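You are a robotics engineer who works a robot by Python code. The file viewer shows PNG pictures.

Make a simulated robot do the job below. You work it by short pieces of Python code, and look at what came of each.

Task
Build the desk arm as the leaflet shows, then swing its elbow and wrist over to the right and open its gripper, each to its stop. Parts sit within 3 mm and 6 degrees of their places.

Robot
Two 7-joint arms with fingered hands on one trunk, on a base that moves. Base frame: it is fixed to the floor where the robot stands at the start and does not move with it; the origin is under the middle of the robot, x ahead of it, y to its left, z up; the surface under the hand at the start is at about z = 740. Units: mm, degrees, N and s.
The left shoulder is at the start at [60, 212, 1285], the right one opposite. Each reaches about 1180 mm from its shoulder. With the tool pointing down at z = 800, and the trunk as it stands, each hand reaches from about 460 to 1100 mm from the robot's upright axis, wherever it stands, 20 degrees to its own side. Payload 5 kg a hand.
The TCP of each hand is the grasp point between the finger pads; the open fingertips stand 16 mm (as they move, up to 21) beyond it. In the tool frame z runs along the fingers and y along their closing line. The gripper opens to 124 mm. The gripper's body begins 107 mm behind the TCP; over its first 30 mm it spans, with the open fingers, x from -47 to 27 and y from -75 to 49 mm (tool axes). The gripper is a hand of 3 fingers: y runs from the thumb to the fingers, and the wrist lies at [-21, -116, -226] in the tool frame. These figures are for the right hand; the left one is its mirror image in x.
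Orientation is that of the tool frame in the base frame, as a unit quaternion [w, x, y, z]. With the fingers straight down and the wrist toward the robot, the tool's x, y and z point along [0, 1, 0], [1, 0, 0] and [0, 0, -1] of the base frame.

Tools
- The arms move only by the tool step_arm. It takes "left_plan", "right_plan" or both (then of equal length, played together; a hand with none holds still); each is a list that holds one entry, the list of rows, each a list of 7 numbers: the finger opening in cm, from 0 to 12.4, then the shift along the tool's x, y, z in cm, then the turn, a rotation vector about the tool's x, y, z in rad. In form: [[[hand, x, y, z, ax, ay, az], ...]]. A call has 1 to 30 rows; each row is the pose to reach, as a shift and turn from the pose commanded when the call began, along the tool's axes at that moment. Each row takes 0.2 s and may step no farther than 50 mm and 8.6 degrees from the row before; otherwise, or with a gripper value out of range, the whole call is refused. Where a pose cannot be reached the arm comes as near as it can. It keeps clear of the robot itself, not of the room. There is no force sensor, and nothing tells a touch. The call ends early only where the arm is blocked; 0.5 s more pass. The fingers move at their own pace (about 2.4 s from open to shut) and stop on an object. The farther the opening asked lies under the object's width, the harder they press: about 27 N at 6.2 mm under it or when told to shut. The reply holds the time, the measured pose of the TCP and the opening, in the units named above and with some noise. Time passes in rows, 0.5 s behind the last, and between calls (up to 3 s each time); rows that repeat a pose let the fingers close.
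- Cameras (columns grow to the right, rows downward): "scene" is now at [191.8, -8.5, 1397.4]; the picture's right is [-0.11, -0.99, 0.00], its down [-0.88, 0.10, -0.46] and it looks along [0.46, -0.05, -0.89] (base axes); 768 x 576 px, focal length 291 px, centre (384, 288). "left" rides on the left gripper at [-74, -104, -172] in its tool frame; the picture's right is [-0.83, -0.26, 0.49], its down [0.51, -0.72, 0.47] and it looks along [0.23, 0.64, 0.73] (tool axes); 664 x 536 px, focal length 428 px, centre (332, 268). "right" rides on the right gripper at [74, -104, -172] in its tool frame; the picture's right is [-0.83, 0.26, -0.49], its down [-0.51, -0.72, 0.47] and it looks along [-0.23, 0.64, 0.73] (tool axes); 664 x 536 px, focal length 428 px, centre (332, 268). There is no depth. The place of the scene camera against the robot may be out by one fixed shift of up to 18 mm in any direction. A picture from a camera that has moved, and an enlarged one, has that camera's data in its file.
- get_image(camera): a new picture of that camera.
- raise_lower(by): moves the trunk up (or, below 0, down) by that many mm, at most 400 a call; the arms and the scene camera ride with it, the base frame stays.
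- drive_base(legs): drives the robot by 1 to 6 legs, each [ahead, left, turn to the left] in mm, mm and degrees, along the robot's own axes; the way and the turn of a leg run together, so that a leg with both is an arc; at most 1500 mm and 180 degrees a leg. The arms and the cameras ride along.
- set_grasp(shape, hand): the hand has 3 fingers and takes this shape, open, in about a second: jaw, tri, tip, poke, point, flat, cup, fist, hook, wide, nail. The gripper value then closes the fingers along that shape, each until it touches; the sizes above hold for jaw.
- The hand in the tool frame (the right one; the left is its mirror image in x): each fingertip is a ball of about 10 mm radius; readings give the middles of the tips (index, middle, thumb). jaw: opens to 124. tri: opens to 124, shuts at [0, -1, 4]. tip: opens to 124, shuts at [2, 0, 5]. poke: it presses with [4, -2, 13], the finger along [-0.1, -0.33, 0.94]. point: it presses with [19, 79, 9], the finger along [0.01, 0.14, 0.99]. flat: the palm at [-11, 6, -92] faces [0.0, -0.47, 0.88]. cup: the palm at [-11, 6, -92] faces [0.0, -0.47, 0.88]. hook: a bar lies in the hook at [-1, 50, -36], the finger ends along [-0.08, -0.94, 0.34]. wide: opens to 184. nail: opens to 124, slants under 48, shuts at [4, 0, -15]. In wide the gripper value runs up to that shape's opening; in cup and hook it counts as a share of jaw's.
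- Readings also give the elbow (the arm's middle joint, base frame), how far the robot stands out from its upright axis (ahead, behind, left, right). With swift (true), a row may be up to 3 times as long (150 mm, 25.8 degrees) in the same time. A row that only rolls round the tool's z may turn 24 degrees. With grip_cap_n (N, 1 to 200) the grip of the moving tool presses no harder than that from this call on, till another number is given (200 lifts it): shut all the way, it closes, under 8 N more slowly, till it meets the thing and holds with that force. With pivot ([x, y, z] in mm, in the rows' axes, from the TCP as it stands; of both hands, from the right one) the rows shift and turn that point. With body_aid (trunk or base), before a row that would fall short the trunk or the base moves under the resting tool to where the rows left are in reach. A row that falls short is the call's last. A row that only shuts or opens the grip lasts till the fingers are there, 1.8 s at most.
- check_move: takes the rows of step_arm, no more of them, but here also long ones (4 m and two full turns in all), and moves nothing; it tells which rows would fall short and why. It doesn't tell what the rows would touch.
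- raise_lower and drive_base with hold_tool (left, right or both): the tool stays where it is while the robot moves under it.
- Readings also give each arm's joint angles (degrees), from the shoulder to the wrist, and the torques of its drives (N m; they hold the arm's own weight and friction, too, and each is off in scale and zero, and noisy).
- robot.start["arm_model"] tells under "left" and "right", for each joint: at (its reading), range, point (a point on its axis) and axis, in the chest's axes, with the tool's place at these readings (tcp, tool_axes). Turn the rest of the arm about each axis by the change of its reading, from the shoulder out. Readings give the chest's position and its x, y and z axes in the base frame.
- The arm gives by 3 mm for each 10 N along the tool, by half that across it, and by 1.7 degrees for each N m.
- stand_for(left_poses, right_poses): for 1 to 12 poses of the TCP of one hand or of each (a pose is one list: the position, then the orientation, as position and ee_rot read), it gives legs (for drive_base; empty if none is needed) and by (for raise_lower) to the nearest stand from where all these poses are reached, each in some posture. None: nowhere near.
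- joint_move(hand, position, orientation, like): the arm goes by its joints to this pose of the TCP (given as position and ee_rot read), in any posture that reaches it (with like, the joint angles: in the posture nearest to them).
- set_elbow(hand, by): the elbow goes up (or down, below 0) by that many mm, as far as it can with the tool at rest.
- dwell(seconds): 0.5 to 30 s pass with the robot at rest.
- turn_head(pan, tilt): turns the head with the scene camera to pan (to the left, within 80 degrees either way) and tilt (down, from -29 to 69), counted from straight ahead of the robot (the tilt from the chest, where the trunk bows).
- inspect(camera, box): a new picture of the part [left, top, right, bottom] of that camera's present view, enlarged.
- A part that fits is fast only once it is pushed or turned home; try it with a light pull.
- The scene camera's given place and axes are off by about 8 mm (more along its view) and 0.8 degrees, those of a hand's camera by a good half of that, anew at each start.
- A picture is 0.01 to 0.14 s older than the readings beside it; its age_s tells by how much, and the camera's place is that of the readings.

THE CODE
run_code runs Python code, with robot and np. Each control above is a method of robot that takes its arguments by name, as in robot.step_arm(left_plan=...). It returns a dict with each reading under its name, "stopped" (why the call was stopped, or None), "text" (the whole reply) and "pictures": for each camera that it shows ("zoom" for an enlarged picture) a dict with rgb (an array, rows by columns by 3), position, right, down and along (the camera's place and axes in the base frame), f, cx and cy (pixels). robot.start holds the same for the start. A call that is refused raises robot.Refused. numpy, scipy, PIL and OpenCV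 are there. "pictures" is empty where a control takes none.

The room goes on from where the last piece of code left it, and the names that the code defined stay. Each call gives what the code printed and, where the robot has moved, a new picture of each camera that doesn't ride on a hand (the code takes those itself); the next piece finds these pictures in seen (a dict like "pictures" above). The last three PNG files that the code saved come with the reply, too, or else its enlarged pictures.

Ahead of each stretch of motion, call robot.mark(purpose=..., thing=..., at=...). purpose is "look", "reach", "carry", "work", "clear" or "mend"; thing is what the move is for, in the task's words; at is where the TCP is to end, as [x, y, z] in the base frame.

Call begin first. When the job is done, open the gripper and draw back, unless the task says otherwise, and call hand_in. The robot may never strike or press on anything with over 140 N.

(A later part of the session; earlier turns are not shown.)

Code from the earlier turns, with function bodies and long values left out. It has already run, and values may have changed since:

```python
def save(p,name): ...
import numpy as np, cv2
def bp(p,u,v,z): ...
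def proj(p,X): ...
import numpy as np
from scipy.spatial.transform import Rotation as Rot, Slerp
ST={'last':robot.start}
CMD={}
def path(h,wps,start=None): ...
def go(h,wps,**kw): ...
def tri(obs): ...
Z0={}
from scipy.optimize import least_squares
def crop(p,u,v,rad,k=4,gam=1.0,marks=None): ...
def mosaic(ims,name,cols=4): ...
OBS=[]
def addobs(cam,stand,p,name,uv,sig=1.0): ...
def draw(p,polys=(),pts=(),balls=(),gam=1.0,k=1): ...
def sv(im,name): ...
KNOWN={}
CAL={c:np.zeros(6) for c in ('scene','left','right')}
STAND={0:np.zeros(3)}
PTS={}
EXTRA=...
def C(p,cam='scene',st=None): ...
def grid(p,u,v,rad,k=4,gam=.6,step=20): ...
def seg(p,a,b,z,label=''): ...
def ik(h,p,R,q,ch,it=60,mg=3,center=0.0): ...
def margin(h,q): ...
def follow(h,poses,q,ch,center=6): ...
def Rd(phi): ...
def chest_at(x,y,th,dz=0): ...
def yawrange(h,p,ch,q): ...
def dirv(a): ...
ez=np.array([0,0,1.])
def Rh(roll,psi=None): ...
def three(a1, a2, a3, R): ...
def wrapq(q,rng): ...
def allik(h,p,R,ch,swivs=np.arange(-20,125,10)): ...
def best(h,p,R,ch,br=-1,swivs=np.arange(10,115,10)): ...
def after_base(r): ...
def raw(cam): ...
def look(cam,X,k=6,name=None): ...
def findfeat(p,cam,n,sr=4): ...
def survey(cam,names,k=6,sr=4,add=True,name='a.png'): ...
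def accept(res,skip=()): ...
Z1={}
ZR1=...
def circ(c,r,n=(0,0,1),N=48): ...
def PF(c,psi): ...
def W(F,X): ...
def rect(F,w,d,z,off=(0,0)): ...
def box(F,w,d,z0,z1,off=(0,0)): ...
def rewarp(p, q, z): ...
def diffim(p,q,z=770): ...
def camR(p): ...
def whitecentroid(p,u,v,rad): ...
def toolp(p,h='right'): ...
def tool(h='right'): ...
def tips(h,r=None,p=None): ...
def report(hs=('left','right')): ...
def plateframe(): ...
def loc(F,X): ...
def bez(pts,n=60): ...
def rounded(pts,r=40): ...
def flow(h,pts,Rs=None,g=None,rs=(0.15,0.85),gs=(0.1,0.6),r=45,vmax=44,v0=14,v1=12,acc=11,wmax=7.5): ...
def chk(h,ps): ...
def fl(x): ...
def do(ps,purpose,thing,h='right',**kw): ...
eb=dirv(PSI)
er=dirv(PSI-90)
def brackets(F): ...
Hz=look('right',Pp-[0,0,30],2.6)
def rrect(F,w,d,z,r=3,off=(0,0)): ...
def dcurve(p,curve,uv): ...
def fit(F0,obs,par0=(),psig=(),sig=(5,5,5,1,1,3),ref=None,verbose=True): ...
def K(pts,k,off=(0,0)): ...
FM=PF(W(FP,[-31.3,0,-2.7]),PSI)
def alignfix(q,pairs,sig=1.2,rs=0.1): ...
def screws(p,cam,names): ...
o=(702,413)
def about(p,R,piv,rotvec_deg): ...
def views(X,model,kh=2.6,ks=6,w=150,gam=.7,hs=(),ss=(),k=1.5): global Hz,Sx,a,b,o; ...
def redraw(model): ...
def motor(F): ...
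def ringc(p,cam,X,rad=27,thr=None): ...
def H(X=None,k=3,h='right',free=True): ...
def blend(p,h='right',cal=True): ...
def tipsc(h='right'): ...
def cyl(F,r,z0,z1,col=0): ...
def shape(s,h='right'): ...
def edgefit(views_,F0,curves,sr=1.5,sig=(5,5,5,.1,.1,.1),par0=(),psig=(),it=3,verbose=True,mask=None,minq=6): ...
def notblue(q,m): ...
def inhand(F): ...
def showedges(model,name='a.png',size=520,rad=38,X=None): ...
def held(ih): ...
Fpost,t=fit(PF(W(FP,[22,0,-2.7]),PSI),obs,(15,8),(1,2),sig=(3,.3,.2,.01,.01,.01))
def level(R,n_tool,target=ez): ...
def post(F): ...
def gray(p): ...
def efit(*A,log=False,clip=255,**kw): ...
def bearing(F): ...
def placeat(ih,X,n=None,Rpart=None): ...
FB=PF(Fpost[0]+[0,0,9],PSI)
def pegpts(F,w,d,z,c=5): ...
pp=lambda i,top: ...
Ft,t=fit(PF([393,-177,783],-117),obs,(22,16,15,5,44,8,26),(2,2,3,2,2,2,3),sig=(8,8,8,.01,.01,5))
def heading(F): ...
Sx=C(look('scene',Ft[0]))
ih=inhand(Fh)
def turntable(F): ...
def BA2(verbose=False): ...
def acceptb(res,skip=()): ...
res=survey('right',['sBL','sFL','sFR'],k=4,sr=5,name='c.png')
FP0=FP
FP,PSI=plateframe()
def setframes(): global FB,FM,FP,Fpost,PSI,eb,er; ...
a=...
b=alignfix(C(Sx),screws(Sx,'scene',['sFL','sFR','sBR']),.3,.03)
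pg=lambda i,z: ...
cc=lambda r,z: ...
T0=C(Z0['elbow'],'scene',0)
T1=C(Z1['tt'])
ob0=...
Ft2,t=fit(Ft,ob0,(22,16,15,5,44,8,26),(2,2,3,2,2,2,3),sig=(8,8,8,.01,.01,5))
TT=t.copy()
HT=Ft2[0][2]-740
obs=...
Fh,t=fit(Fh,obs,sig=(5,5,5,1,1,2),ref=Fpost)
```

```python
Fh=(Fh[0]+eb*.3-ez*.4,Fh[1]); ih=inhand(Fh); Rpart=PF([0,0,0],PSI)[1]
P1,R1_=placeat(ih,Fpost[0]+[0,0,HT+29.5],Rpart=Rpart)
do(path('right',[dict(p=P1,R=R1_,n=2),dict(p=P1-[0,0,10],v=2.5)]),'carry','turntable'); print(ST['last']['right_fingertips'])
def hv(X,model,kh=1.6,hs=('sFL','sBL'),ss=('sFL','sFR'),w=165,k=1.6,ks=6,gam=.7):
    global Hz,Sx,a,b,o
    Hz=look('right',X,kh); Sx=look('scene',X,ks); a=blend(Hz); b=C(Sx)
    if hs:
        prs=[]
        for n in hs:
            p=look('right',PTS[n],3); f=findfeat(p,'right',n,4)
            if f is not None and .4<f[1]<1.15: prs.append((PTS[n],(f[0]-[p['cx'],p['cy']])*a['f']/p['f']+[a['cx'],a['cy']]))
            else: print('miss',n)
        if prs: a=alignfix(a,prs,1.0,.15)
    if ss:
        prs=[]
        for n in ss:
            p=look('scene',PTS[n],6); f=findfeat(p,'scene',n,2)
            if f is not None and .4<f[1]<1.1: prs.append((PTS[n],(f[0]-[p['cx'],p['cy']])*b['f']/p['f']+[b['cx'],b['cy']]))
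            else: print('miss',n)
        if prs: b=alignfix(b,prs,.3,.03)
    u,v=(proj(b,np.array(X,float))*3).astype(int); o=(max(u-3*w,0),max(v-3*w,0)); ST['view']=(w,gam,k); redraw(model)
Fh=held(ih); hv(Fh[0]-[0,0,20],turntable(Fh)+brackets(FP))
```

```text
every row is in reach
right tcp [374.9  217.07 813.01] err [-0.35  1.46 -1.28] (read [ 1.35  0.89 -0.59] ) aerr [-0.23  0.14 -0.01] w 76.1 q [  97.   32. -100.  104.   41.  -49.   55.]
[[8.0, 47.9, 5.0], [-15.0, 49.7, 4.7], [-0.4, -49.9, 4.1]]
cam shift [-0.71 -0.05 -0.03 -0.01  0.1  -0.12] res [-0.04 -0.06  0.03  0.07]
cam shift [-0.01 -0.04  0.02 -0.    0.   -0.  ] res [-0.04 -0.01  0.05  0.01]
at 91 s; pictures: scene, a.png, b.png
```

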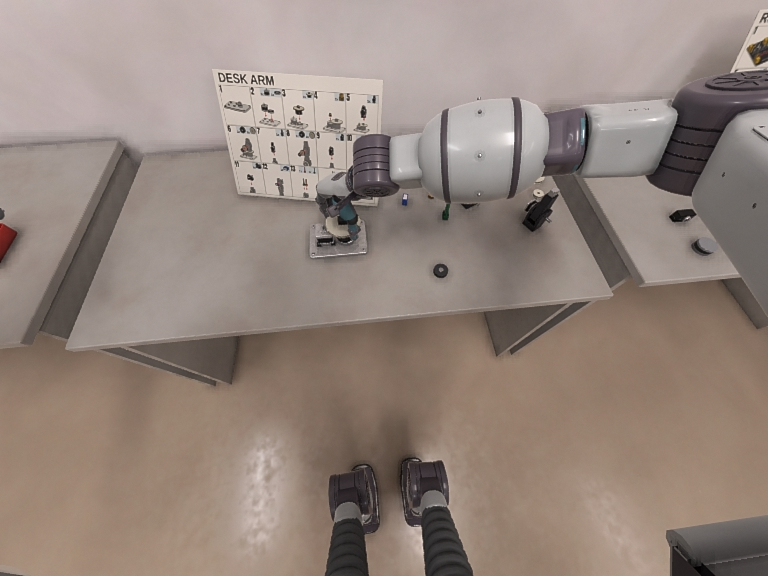

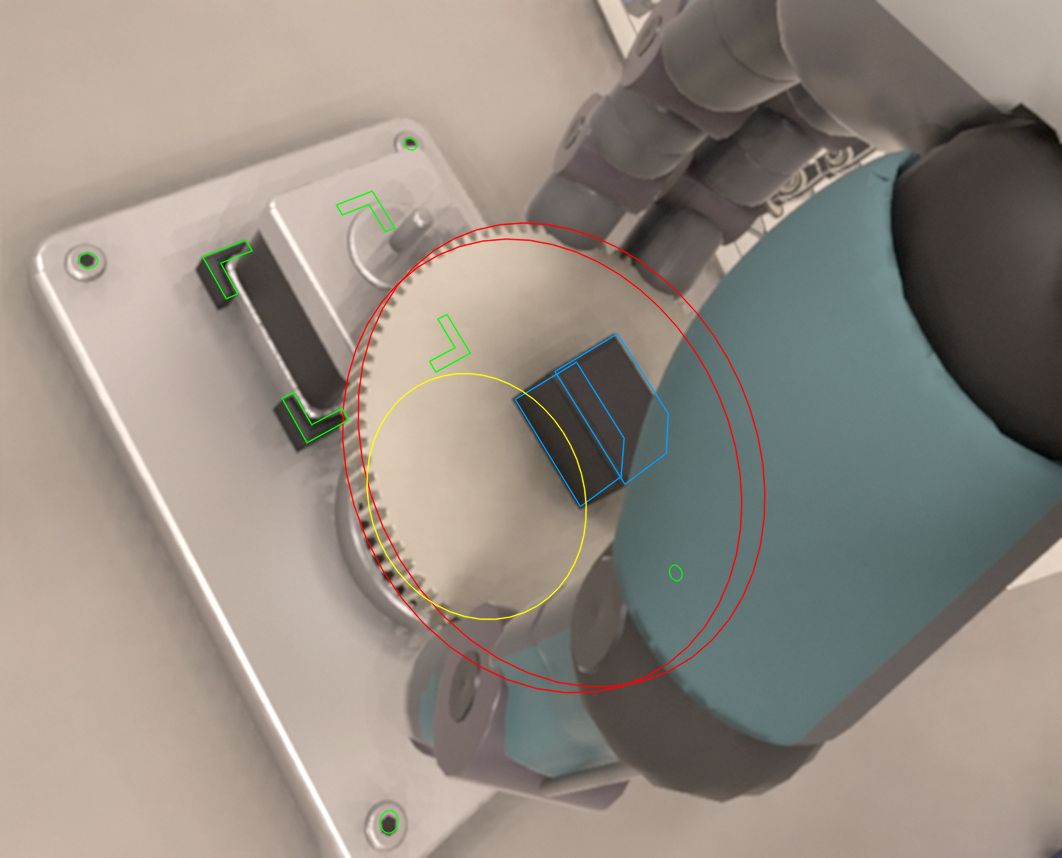

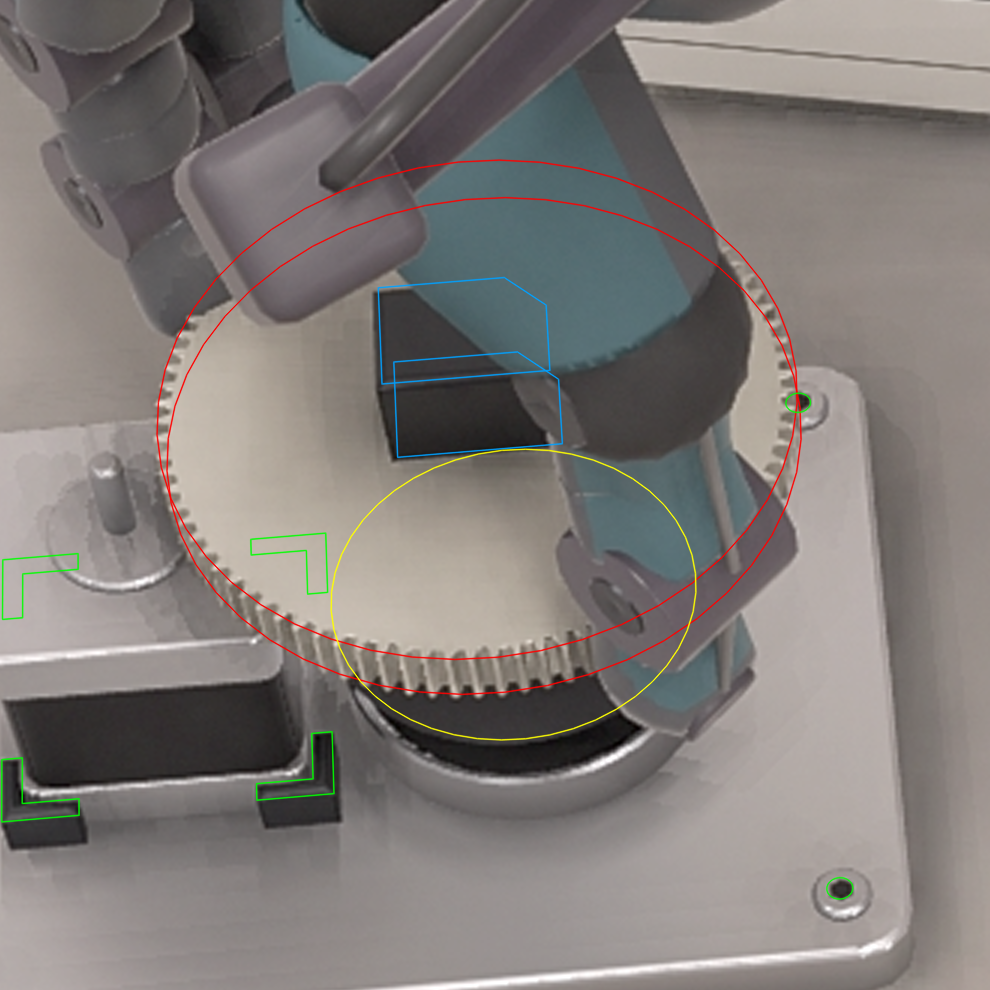

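```python
p0=CMD['right']['p'].copy()
do(path('right',[dict(p=p0-[0,0,10],v=4),dict(p=p0-[0,0,18],v=2.7),dict(n=1)]),'work','turntable'); print(ST['last']['right_fingertips'])
FT=PF(Fpost[0]+[0,0,9+HT],PSI); hv(FT[0]-[0,0,20],turntable(FT)+brackets(FP)); S_a=Sx
```

```text
every row is in reach
right tcp [375.63 216.97 805.16] err [0.39 1.36 8.87] (read [-0.05  0.99  6.61] ) aerr [ 0.02 -0.06  0.11] w 75.9 q [  96.   32. -101.  103.   40.  -48.   56.]
[[7.5, 47.0, 5.3], [-16.1, 49.1, 4.3], [-0.4, -49.9, 4.1]]
miss sBL
cam shift [ 0.3   1.09  0.45  0.09 -0.04  0.01] res [ 0.   -0.02]
cam shift [ 0.02 -0.05 -0.01 -0.01 -0.   -0.01] res [ 0.01 -0.02  0.    0.01]
at 92 s; pictures: scene, a.png, b.png
```

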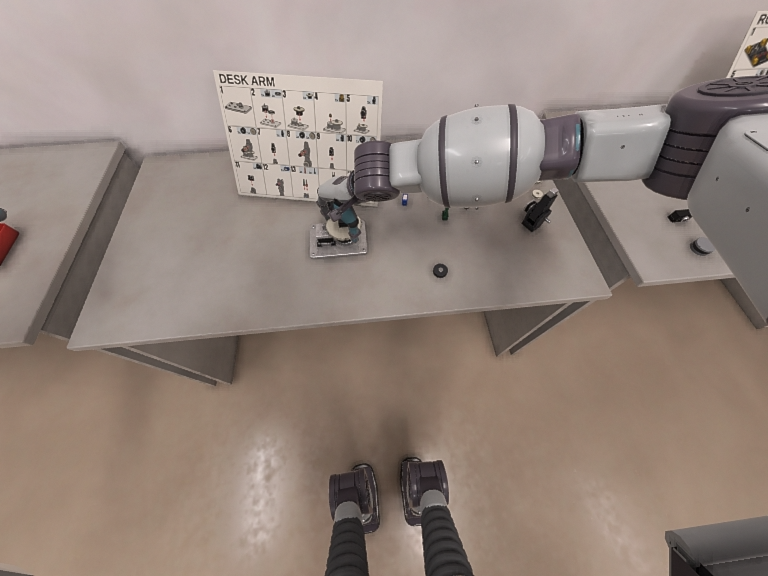

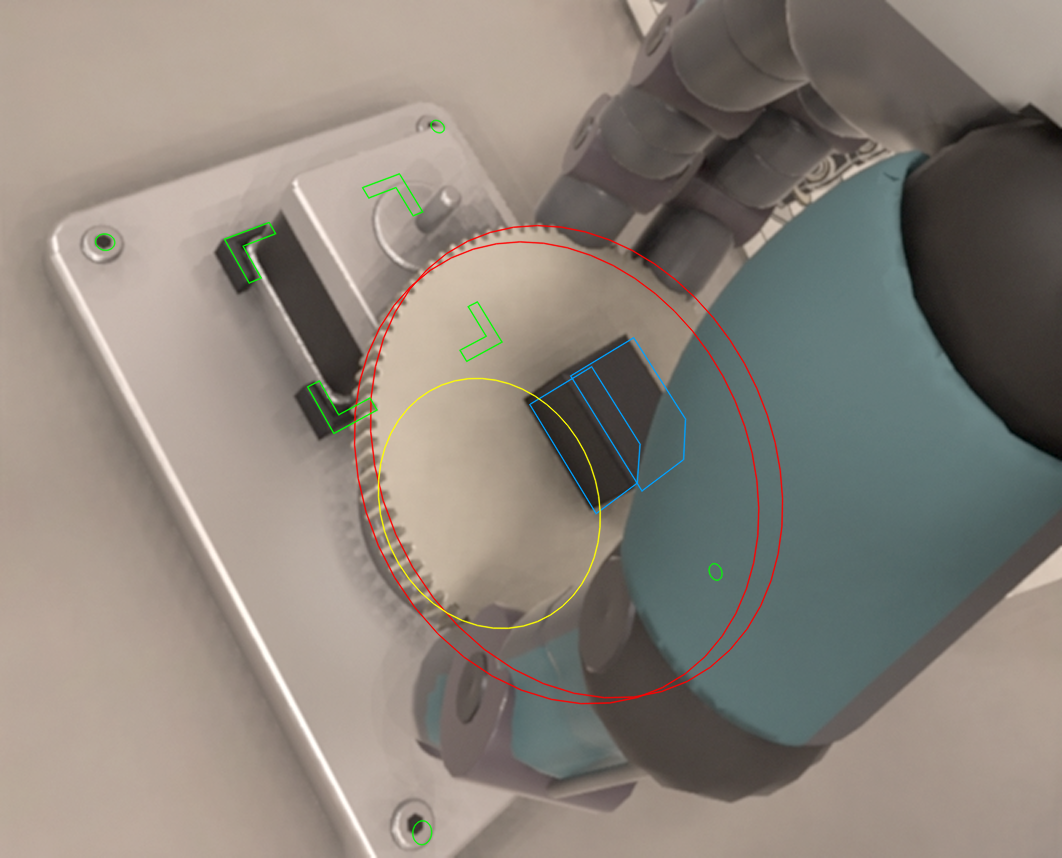

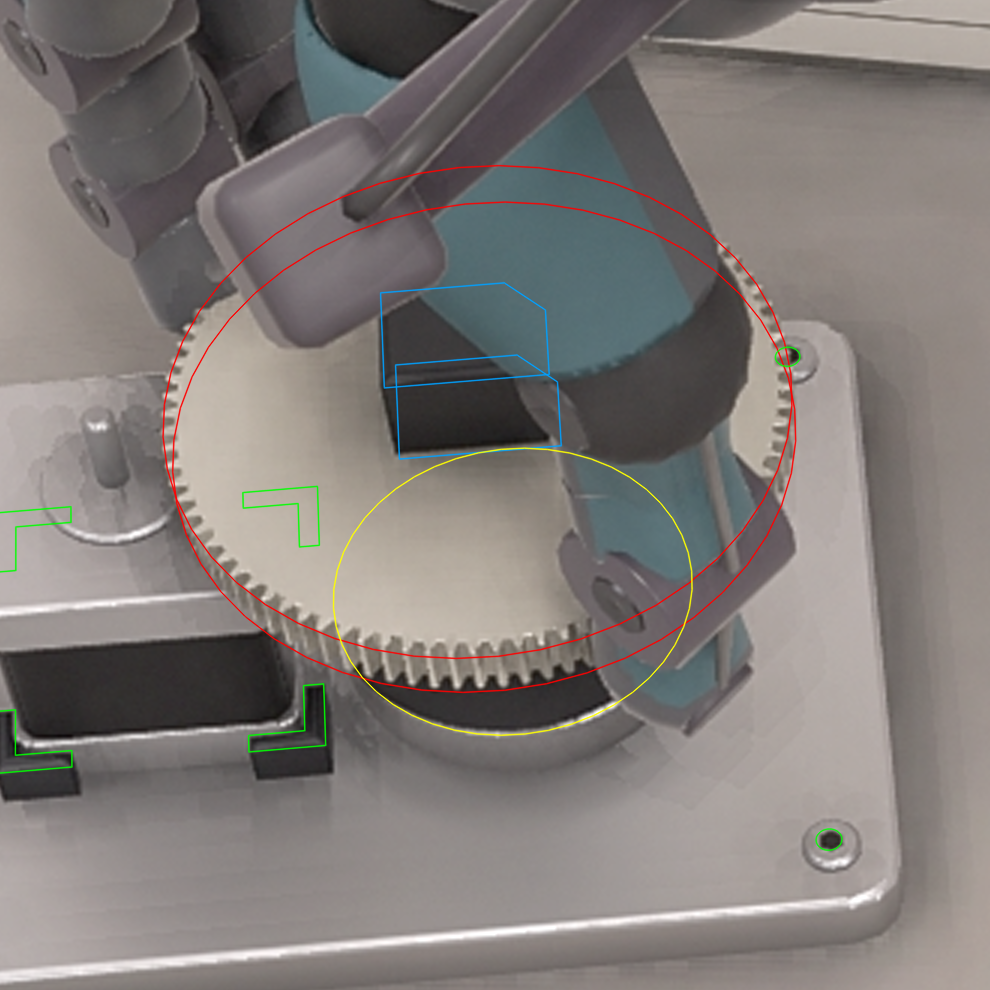

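```python
def shift(p,q,X,rad=25):
    """image shift (px) of the patch round X from scene picture p to q, after mapping by the cameras"""
    out=[]
    for z in (p,q):
        z=C(z) if 'c' not in z else z; u,v=proj(z,np.array(X,float)); out.append(crop(z,u,v,rad,4).mean(2).astype(np.float32))
    m=int(rad*4*.35); t=out[0][m:-m,m:-m]; r=cv2.matchTemplate(out[1],t,cv2.TM_CCOEFF_NORMED); j,i=np.unravel_index(r.argmax(),r.shape); return (i-m)/4,(j-m)/4,round(float(r.max()),2)
p0=CMD['right']['p'].copy()
do(path('right',[dict(p=p0-[0,0,4],n=2),dict(n=1)]),'work','turntable'); S_b=look('scene',FT[0]-[0,0,20]); zt=tool()[0][2]
Xc=W(FT,[-11,-8.5,0]); print('moved px',shift(S_a,S_b,Xc,15))
do(path('right',[dict(p=[p0[0],p0[1],804.3+4.5],n=4)]),'work','turntable'); S_c=look('scene',FT[0]-[0,0,20]); print('moved px',shift(S_b,S_c,Xc,20))
mosaic([grid(s,385,315,70,4,gam=.8) for s in (S_a,S_b,S_c)],'a.png')
```

```text
every row is in reach
right tcp [375.78 217.65 803.22] err [ 0.53  2.04 10.93] (read [-0.15  1.39 10.11] ) aerr [ 0.05 -0.17  0.1 ] w 75.8 q [  96.   32. -101.  103.   40.  -48.   56.]
moved px (np.float64(0.0), np.float64(0.0), 1.0)
every row is in reach
right tcp [375.43 216.59 805.74] err [ 0.18  0.98 -3.06] (read [-1.55  1.29 -3.8 ] ) aerr [-0.13  0.19  0.18] w 75.8 q [  96.   32. -101.  104.   41.  -49.   55.]
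moved px (np.float64(0.25), np.float64(0.0), 1.0)
at 94 s; pictures: scene, a.png
```

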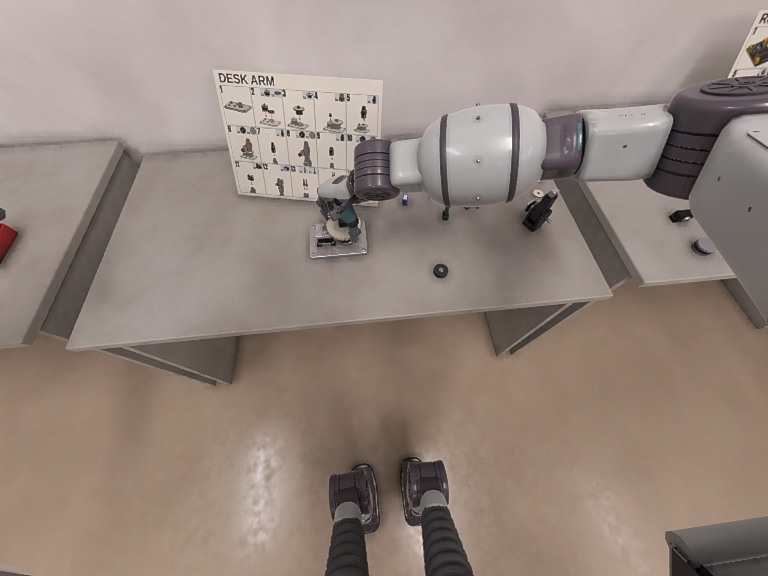

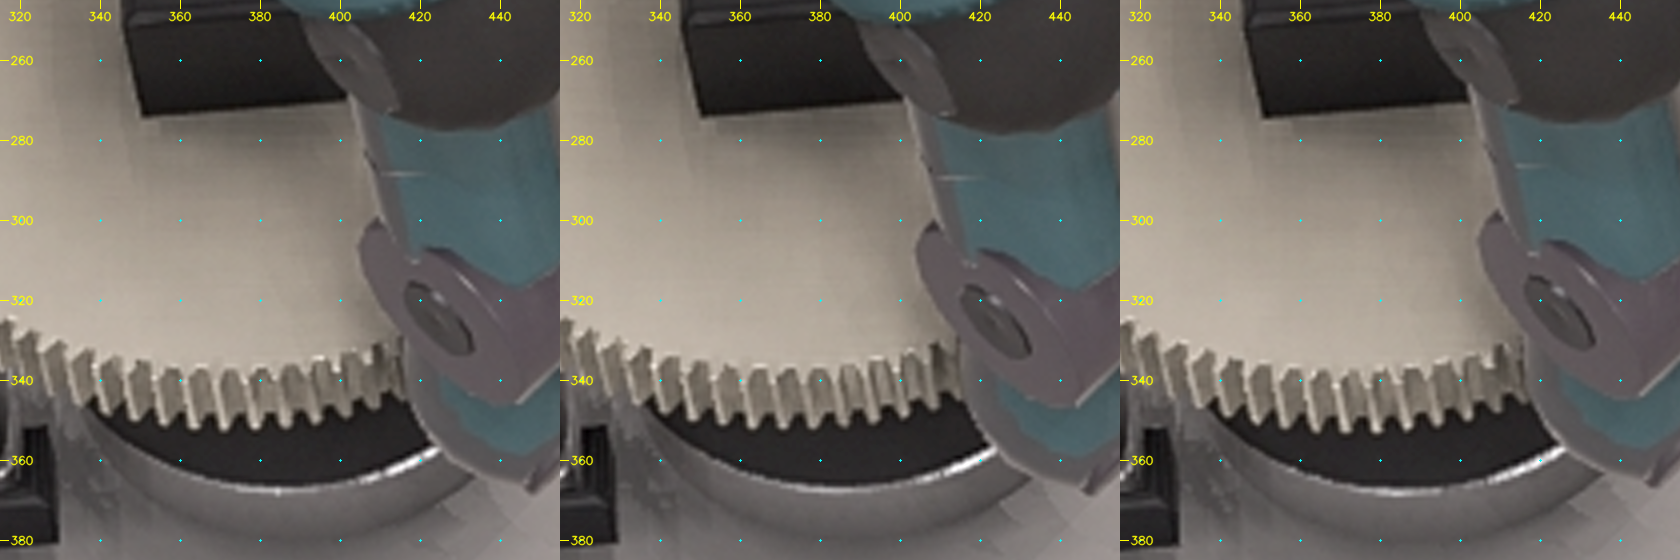

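```python
p0=CMD['right']['p'].copy(); p0[2]=805
do(path('right',[dict(p=p0,n=1),dict(g=104,n=1),dict(p=p0+[0,0,55],v=20)]),'clear','turntable',quiet=True)
Xp=PTS['pinion'].copy(); Rg=Rd(-20); Pg=Xp-1*Rg[:,0]+[0,0,-2.5+4.7]
robot.mark(purpose='reach',thing='pinion',at=fl(Pg)); shape('tip')
ps=flow('right',[[400,130,880],[Pg[0]-20,Pg[1]+8,875],Pg+[0,0,30]],[Rg],g=32,rs=(10,-110),gs=(0,1),r=55); print(len(ps))
do(ps,'reach','pinion'); print(ST['last']['right_fingertips'])
def pinion(F): return cyl(F,10.5,-20,-10)+cyl(F,7.3,-10,0,2)+[(circ(F[0],2.9,F[1][:,2]),1)]
res=survey('right',['pinion','capS'],k=4,sr=5,name='c.png')
sv(draw(H(),pinion(PF(Xp,0)),balls=[(X,9.5) for X in tipsc()],k=1.5),'a.png')
Sx=look('scene',FT[0]); sv(draw(C(Sx),turntable(FT)+motor(FM),k=2)[300:900,400:1100],'b.png')
```

```text
every row is in reach
117.1 [[0.5, 71.0, 3.7], [-13.2, -3.8, -54.3], [-0.3, -71.7, 1.3]] 97.3
14
every row is in reach
right tcp [562.37  -9.11 792.44] err [-0.36  2.43 -0.08] (read [ 0.26  0.34 -0.42] ) aerr [ 0.05  0.05 -0.05] w 31.1 q [ 93.  39. -94.  90.  36. -75.  98.]
[[0.9, 25.1, 5.3], [-12.9, -3.7, -56.8], [-0.5, -27.6, 4.2]]
0 right pinion [325.73 264.92] 0.95 [-6.13 -3.16]
1 right capS [325.1  259.72] 1.04 [-6.79 -8.32]
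at 101 s; pictures: scene, c.png, a.png, b.png
```

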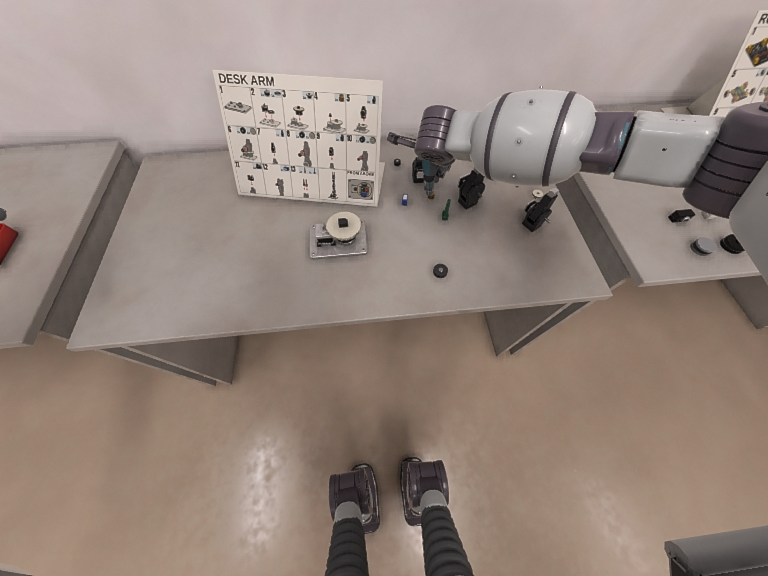

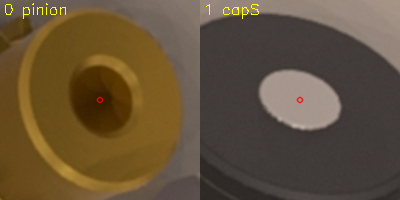

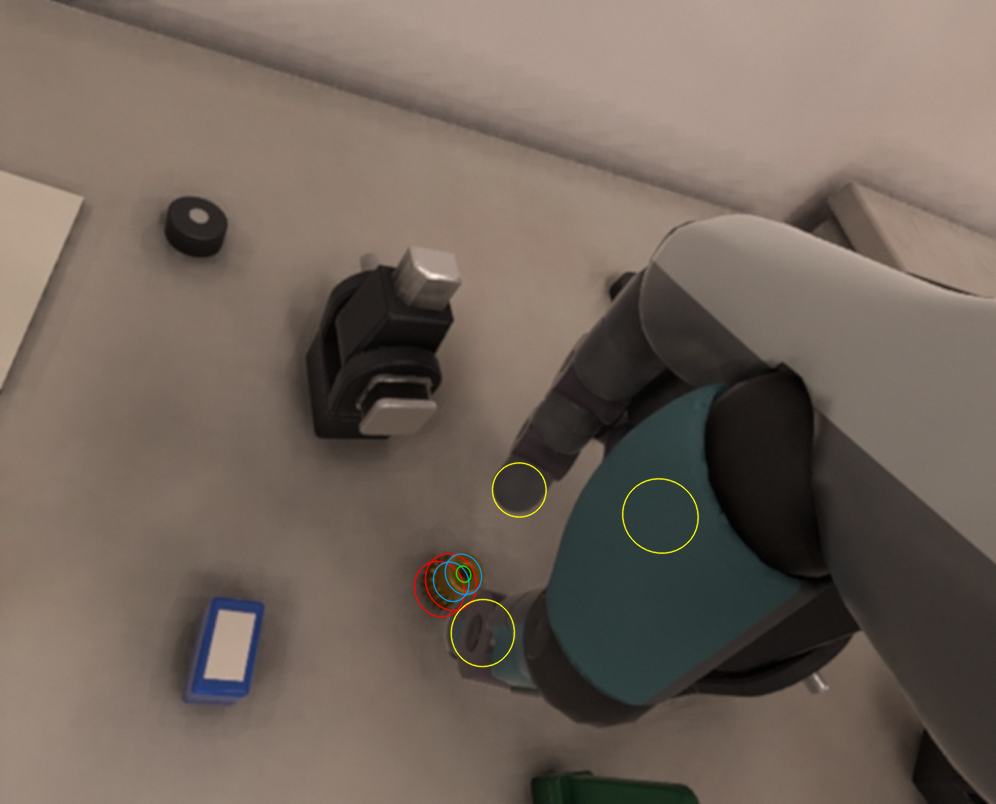

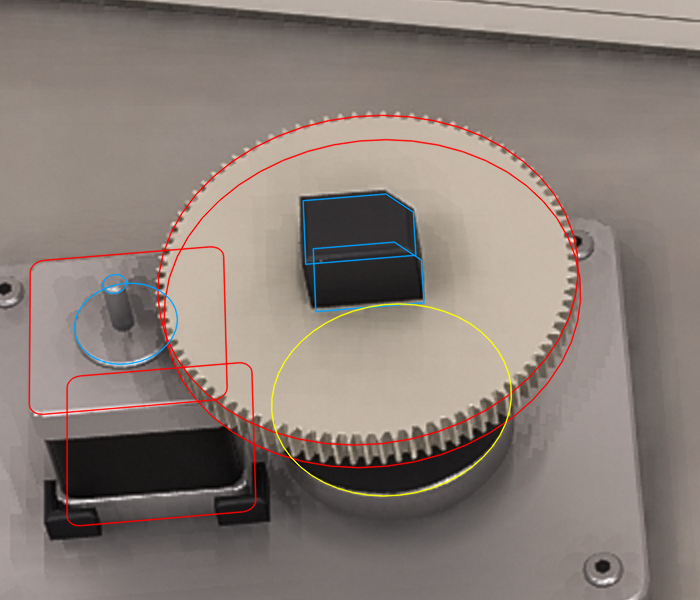

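```python
acceptb(res); ZR6={'wr':H([633,32,790],3),'blue':H(PTS['blue'],4)}
p=look('right',PTS['blue'],4); uv=proj(C(p,'right'),PTS['blue']); c_,ar=whitecentroid(p,uv[0],uv[1],160); acceptb([('right',1,p,'blue',c_,2)])
BA2(); setframes(); Xp=PTS['pinion'].copy(); print(Xp)
Pg=Xp-0.5*Rg[:,0]; Pg[2]=762.3
do(path('right',[dict(p=Pg+[0,0,8],v=12),dict(p=Pg,v=8)]),'reach','pinion')
sv(draw(H(Xp,4),pinion(PF(Xp,0)),balls=[(X,9.5) for X in tipsc()],k=1.3),'a.png'); print(ST['last']['right_fingertips'])
```

```text
scene [-6.22  6.51 10.83  0.41 -0.03  0.2 ] +- [1.6  1.44 0.98 0.09 0.1  0.08]
left [-1.11 -0.71  4.44  0.31 -0.27 -0.18] +- [2.2  1.61 3.76 0.31 0.32 0.35]
right [ 0.12 -2.81  2.3   0.08  0.03  0.03] +- [0.85 0.87 1.01 0.14 0.13 0.1 ]
{0: array([-0.83, -0.32, -0.01]), 1: array([0., 0., 0.])} rms 0.27092918260368803
[562.94 -10.72 760.63]
every row is in reach
right tcp [563.64  -9.21 761.47] err [ 0.88  1.98 -0.83] (read [-0.27 -0.41 -1.5 ] ) aerr [ 0.07  0.09 -0.01] w 31.1 q [ 91.  38. -94.  88.  34. -73.  98.]
[[0.9, 25.1, 5.3], [-12.9, -3.7, -56.8], [-0.5, -27.6, 4.2]]
at 102 s; pictures: scene, a.png
```

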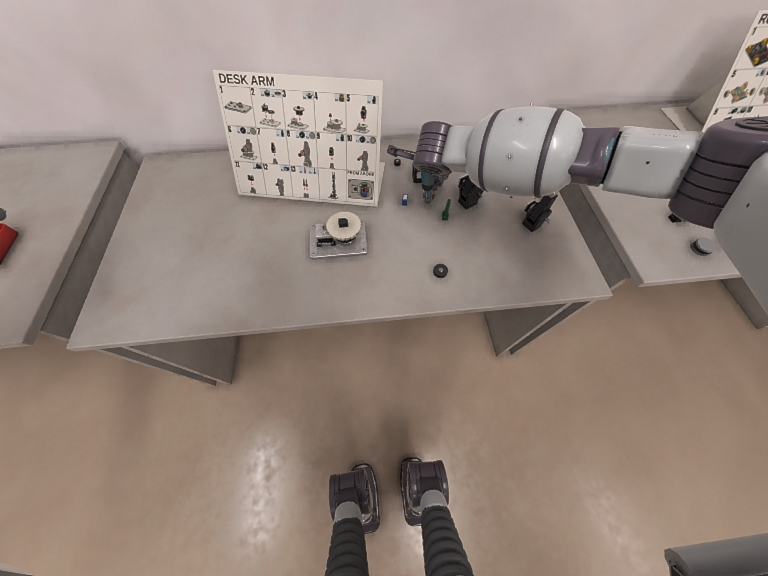

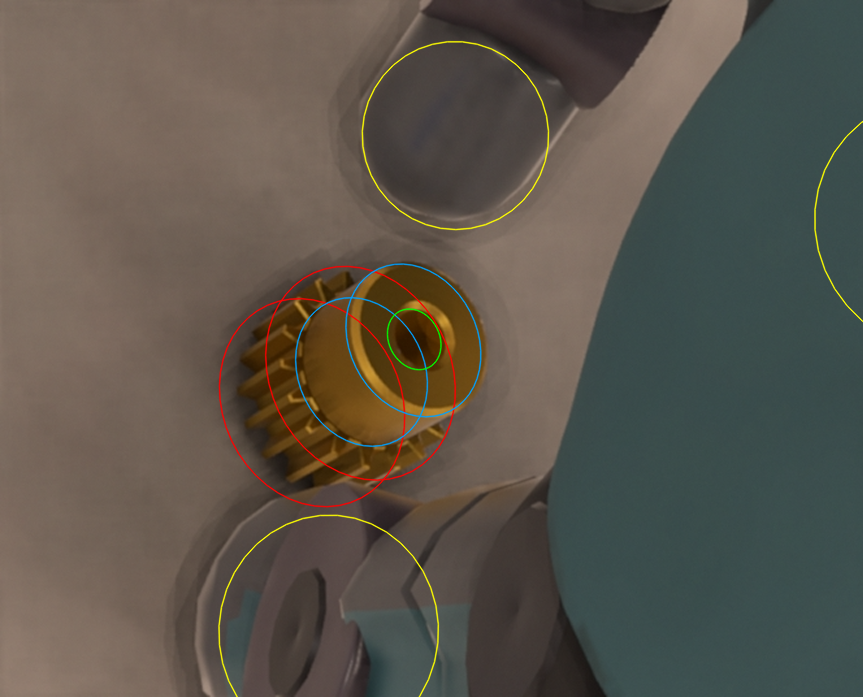

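```python
robot.mark(purpose='reach',thing='pinion',at=fl(Pg))
go('right',[dict(g=19,n=1),dict(g=13,n=1),dict(g=6,n=2)]); print(ST['last']['right_fingertips'])
q1=H(Xp,4)
do(path('right',[dict(p=Pg+[0,0,30],v=12)]),'carry','pinion')
def pinion(F): return cyl(F,10,-19.5,-10)+cyl(F,7.4,-10,0,2)+[(circ(F[0],2.9,F[1][:,2]),1)]
Fq=PF(Xp+[0,0,30],0); q2=H(Fq[0],4)
mosaic([draw(q1,pinion(PF(Xp,0)),gam=.7),draw(q2,pinion(Fq),gam=.7)],'a.png')
```

```text
right tcp [563.76  -9.34 761.49] err [ 0.99  1.84 -0.81] (read [-0.07 -0.61 -1.5 ] ) aerr [ 0.07  0.07 -0.03] w 10.0 q [ 91.  38. -94.  88.  34. -73.  98.]
[[4.2, 10.6, 4.4], [-13.1, -5.4, -63.7], [-0.5, -11.3, 1.7]]
every row is in reach
right tcp [562.35 -10.86 791.6 ] err [-0.42  0.33 -0.7 ] (read [ 1.63 -1.11 -1.3 ] ) aerr [ 0.05  0.01 -0.08] w 5.4 q [ 93.  39. -94.  90.  36. -75.  97.]
at 105 s; pictures: scene, a.png
```

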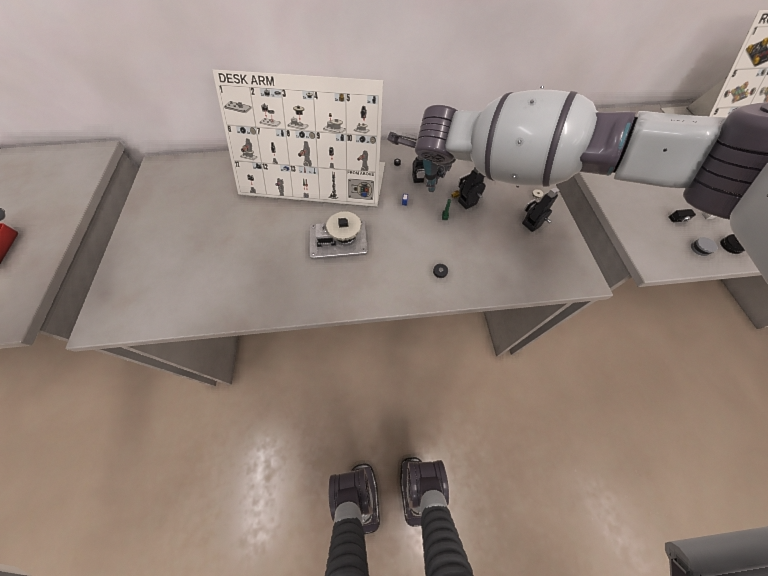

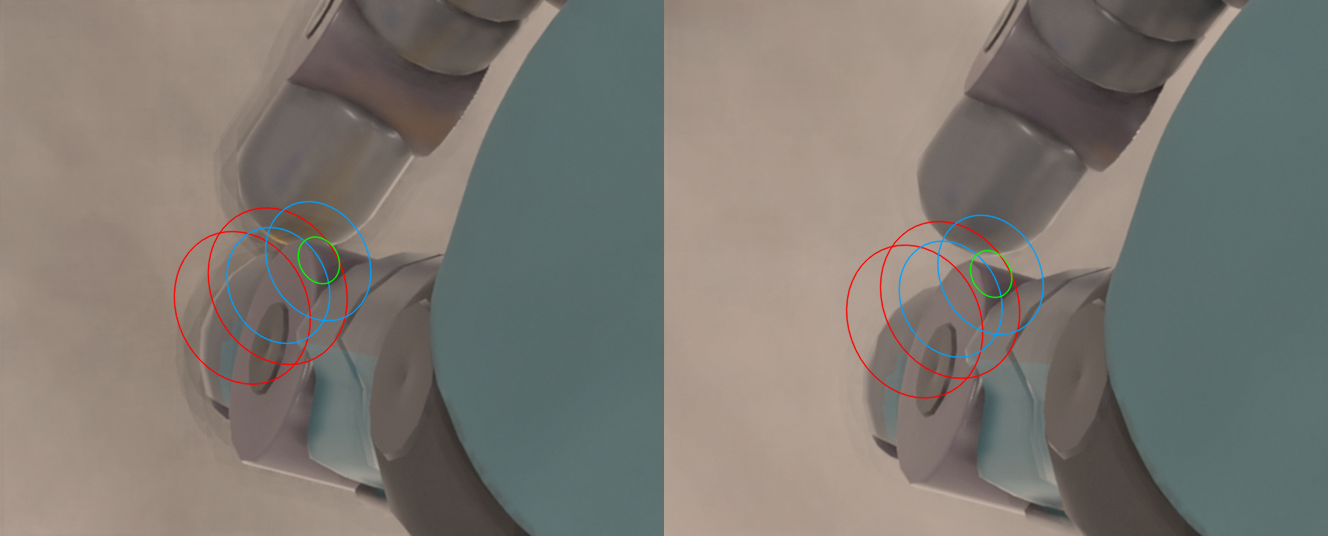

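```python
Sx=look('scene',[560,-70,760],6,'a.png'); save(raw('right'),'b.png'); sv(diffim(Z1['mid'],Sx),'c.png')
```

```text
at 105 s; pictures: a.png, b.png, c.png
```

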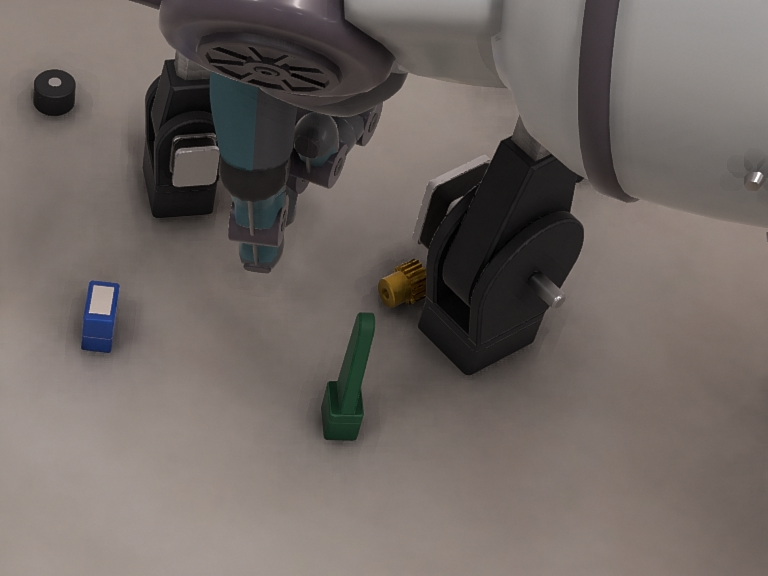

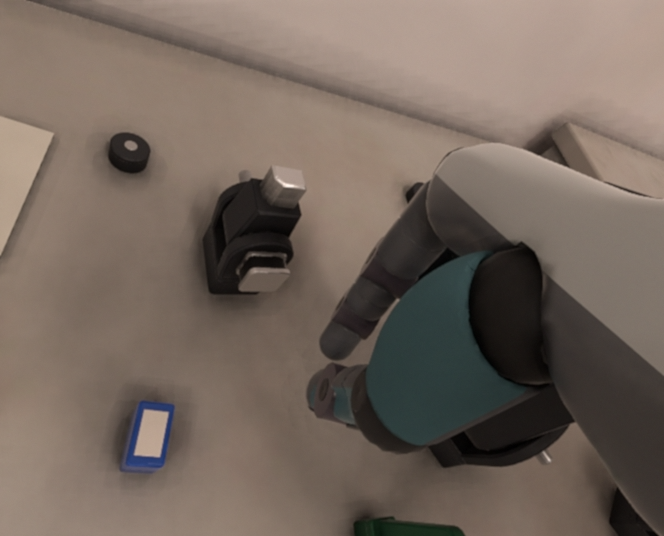

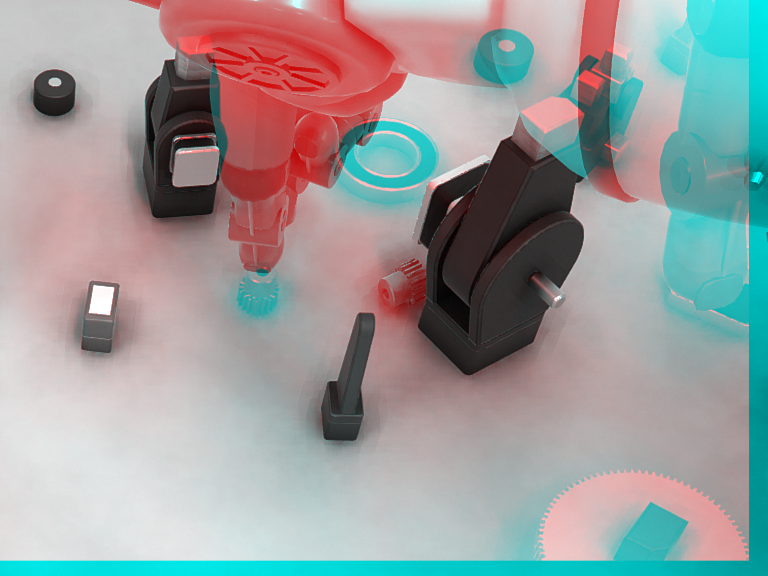

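```python
ZT=740.3
Sp=C(Sx); sv(grid(Sp,425,290,60,8,step=10),'a.png')
seg(Sp,(385,293),(420,278),ZT+10,'pinion axis'); seg(Sp,(469,375),(418,326),ZT,'base left'); seg(Sp,(469,375),(534,343),ZT,'base front')
c0=C(Z0['shoulder'],'scene',0); seg(c0,(225,469),(157,413),ZT,'base left'); seg(c0,(225,469),(292,406),ZT,'base front')
print('motor back-left bottom',tri([(c0,131,332),(Sp,413,239)]),'top',tri([(c0,136,283),(Sp,428,181)]))
print('green',bp(Sp,341,439,ZT),tri([(Sp,366,315),(C(Z0['wrist'],'scene',0),561,419)]))
```

```text
pinion axis: A[566.8 -72.4] B[578.93 -89.51] len 21.0 dir -54.7
base left: A[ 527.64 -115.37] B[556.86 -90.75] len 38.2 dir 40.1
base front: A[ 527.64 -115.37] B[ 552.21 -147.33] len 40.3 dir -52.5
base left: A[ 526.22 -114.38] B[556.33 -89.96] len 38.8 dir 39.0
base front: A[ 526.22 -114.38] B[ 553.09 -147.73] len 42.8 dir -51.1
motor back-left bottom (array([573.44, -79.63, 779.34]), [0.1, 0.1]) top (array([575.1 , -79.89, 812.4 ]), [0.5, 0.5])
green [480.23 -54.48 740.3 ] (array([492.47, -52.89, 808.05]), [0.0, 0.0])
at 105 s; pictures: a.png
```

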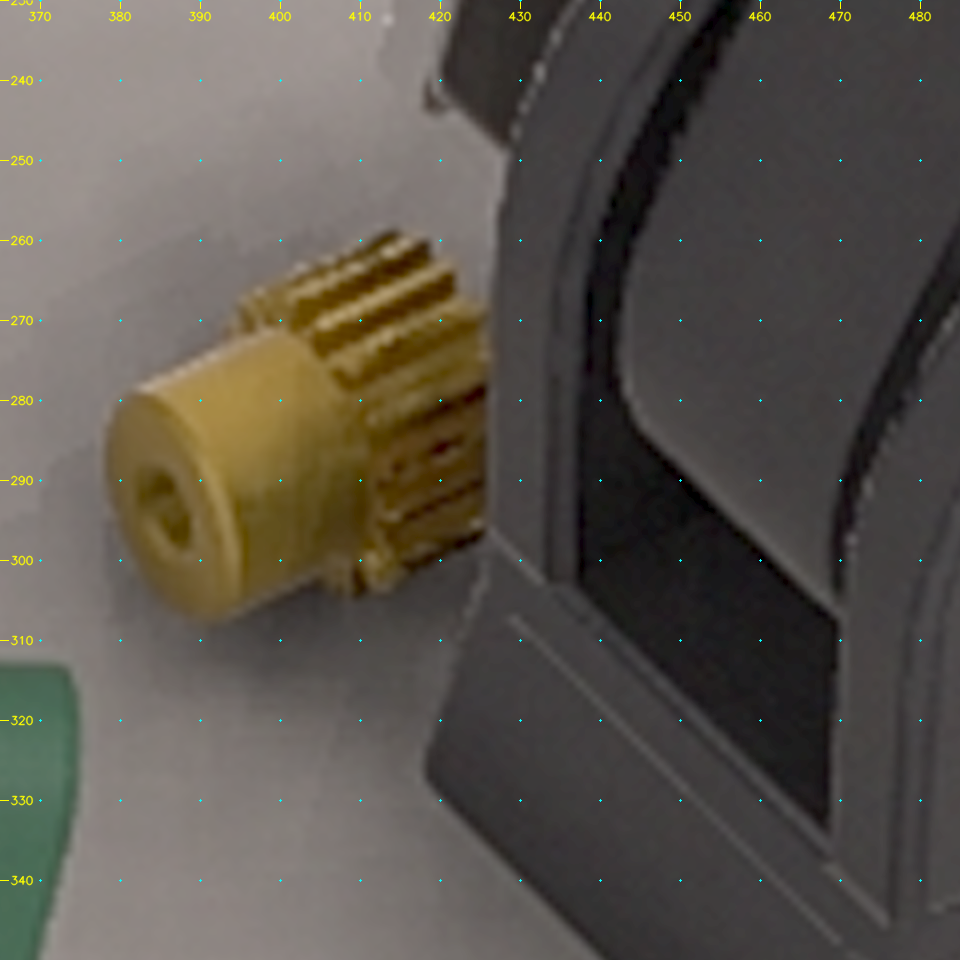

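```python
mosaic([grid(Z1['motor'],160,335,150,3.2,step=20),np.ascontiguousarray(draw(C(ZR1['sh'],'right'),gam=.6,k=1.4))],'a.png')
```

```text
at 105 s; pictures: a.png
```

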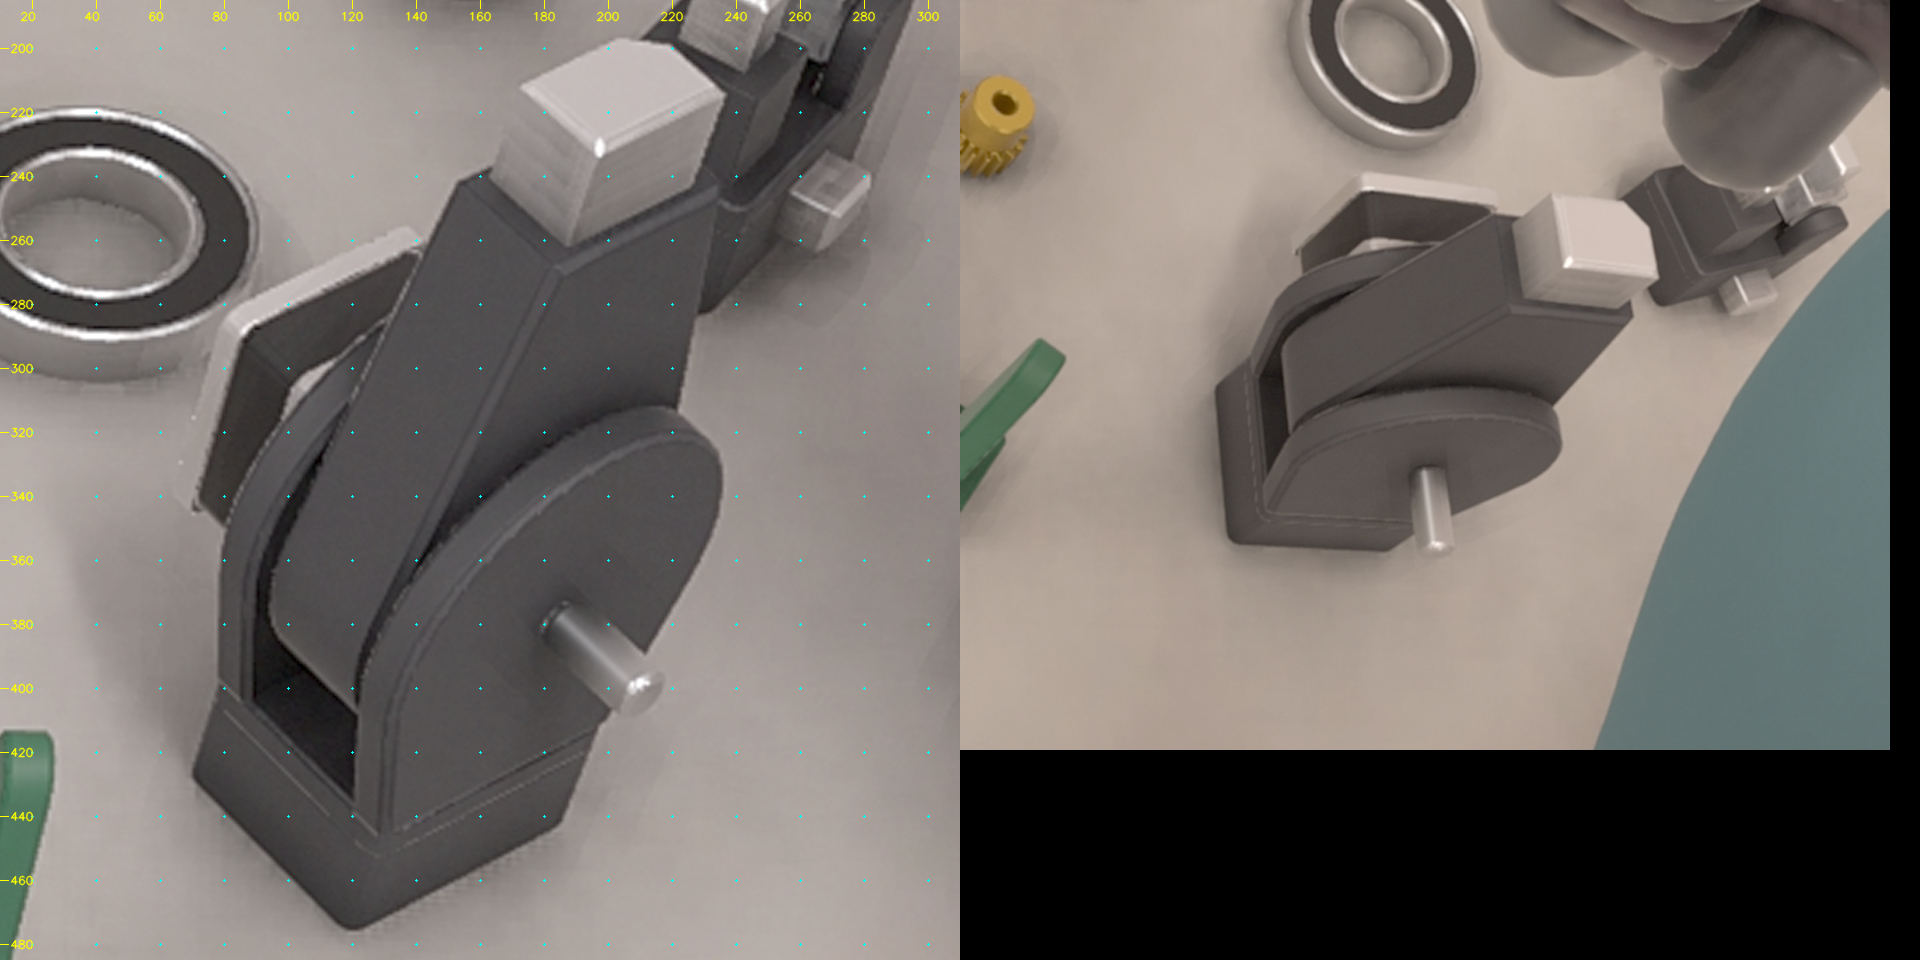

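```python
def linkobs(q,base=(),pb={},pt={},tip=None,root=None,k=1,off=(0,0)):
    f=lambda L:K(L,k,off); ob=[]
    if len(base): ob.append((q,lambda F,t:rrect(F,t[0],t[1],0,2.5),f(base)))
    for i,uv in pb.items(): ob.append((q,(lambda i:lambda F,t:pegpts(F,t[5],t[6],t[4],t[8])[i])(i),f([uv])))
    for i,uv in pt.items(): ob.append((q,(lambda i:lambda F,t:pegpts(F,t[5],t[6],t[7]-1,t[8])[i])(i),f([uv])))
    if tip: ob.append((q,lambda F,t:W(F,[0,-t[3],t[2]]),f([tip])))
    if root: ob.append((q,lambda F,t:W(F,[0,-t[1]/2,t[2]]),f([root])))
    return ob
def link(F,t):
    return [rrect(F,t[0],t[1],0,2.5),(pegpts(F,t[5],t[6],t[4],t[8]),2),(pegpts(F,t[5],t[6],t[7]-1,t[8]),2),(circ(W(F,[0,-t[3],t[2]]),4,F[1][:,1]),3),(circ(W(F,[0,-t[1]/2,t[2]]),4,F[1][:,1]),3)]
c0=C(Z0['shoulder'],'scene',0); c1=C(Z1['motor']); c2=C(ZR1['sh'],'right')
ob=linkobs(c1,[(95,453),(75,433),(150,462),(180,446)],{0:(187.5,261.5),4:(163,239.5),1:(228,240)},{4:(172.5,212),1:(236,215.5),0:(197,233)},(210.5,401),(184.5,378.5))
ob+=linkobs(c0,[(190,441),(162,417),(260,437),(288,411)],{0:(249,281.5),4:(215.5,256),1:(290,244)},{4:(219,233),1:(292,223),0:(252,260)},(309,400),(276.5,374))
ob+=linkobs(c2,[(1221,470),(1300,547),(1380,551)],{0:(1524,296),1:(1622,308)},{0:(1567,268),1:(1658,276),4:(1553,195)},(1436,547),(1429,474),1.4,(-960,0))
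Fsh,TS=fit(PF([554.6,-118.9,740.3],39),ob,(42,38,54,38,115,22,16,130,5),(3,3,5,5,5,2,2,5,.5),sig=(5,5,1,.01,.01,3)); print(heading(Fsh))
mosaic([draw(c1,link(Fsh,TS),gam=.6,k=2)[360:1000,80:560],draw(c0,link(Fsh,TS),gam=.6,k=2)[360:1000,220:700],draw(c2,link(Fsh,TS),gam=.6,k=1.4)[100:740,220:720]],'a.png')
```

```text
pos [ 553.53 -118.35  742.77] loc [382.86  96.82 -10.2 ] rot [ 0.   -0.   26.65] par [ 43.53  40.22  52.19  37.43 115.2   22.1   15.85 129.94   5.  ] sd [0.33 0.23 0.56 0.01 0.01 0.36 0.84 0.45 0.5  0.43 0.57 0.24 0.18 0.54 0.5 ]
res mm [ 0.07 -0.03  0.18  0.15 -0.05 -0.31  0.07 -0.11 -0.87  0.82 -0.35  0.41  0.05 -0.26 -0.22  0.81 -0.37  0.53  0.08  0.04 -0.04 -0.42 -0.3  -0.05 -0.28 -0.04
  0.06  0.17 -0.89  0.62 -0.07  0.5   0.21  0.03  0.08 -0.22 -0.53 -0.23 -1.   -0.35  0.92 -0.8  -0.68  1.51  0.2   0.51 -0.25  0.23 -0.02  1.16  0.69  0.54
 -0.45  0.82  0.92  0.   -0.42]
39.33109059689703
at 105 s; pictures: a.png
```

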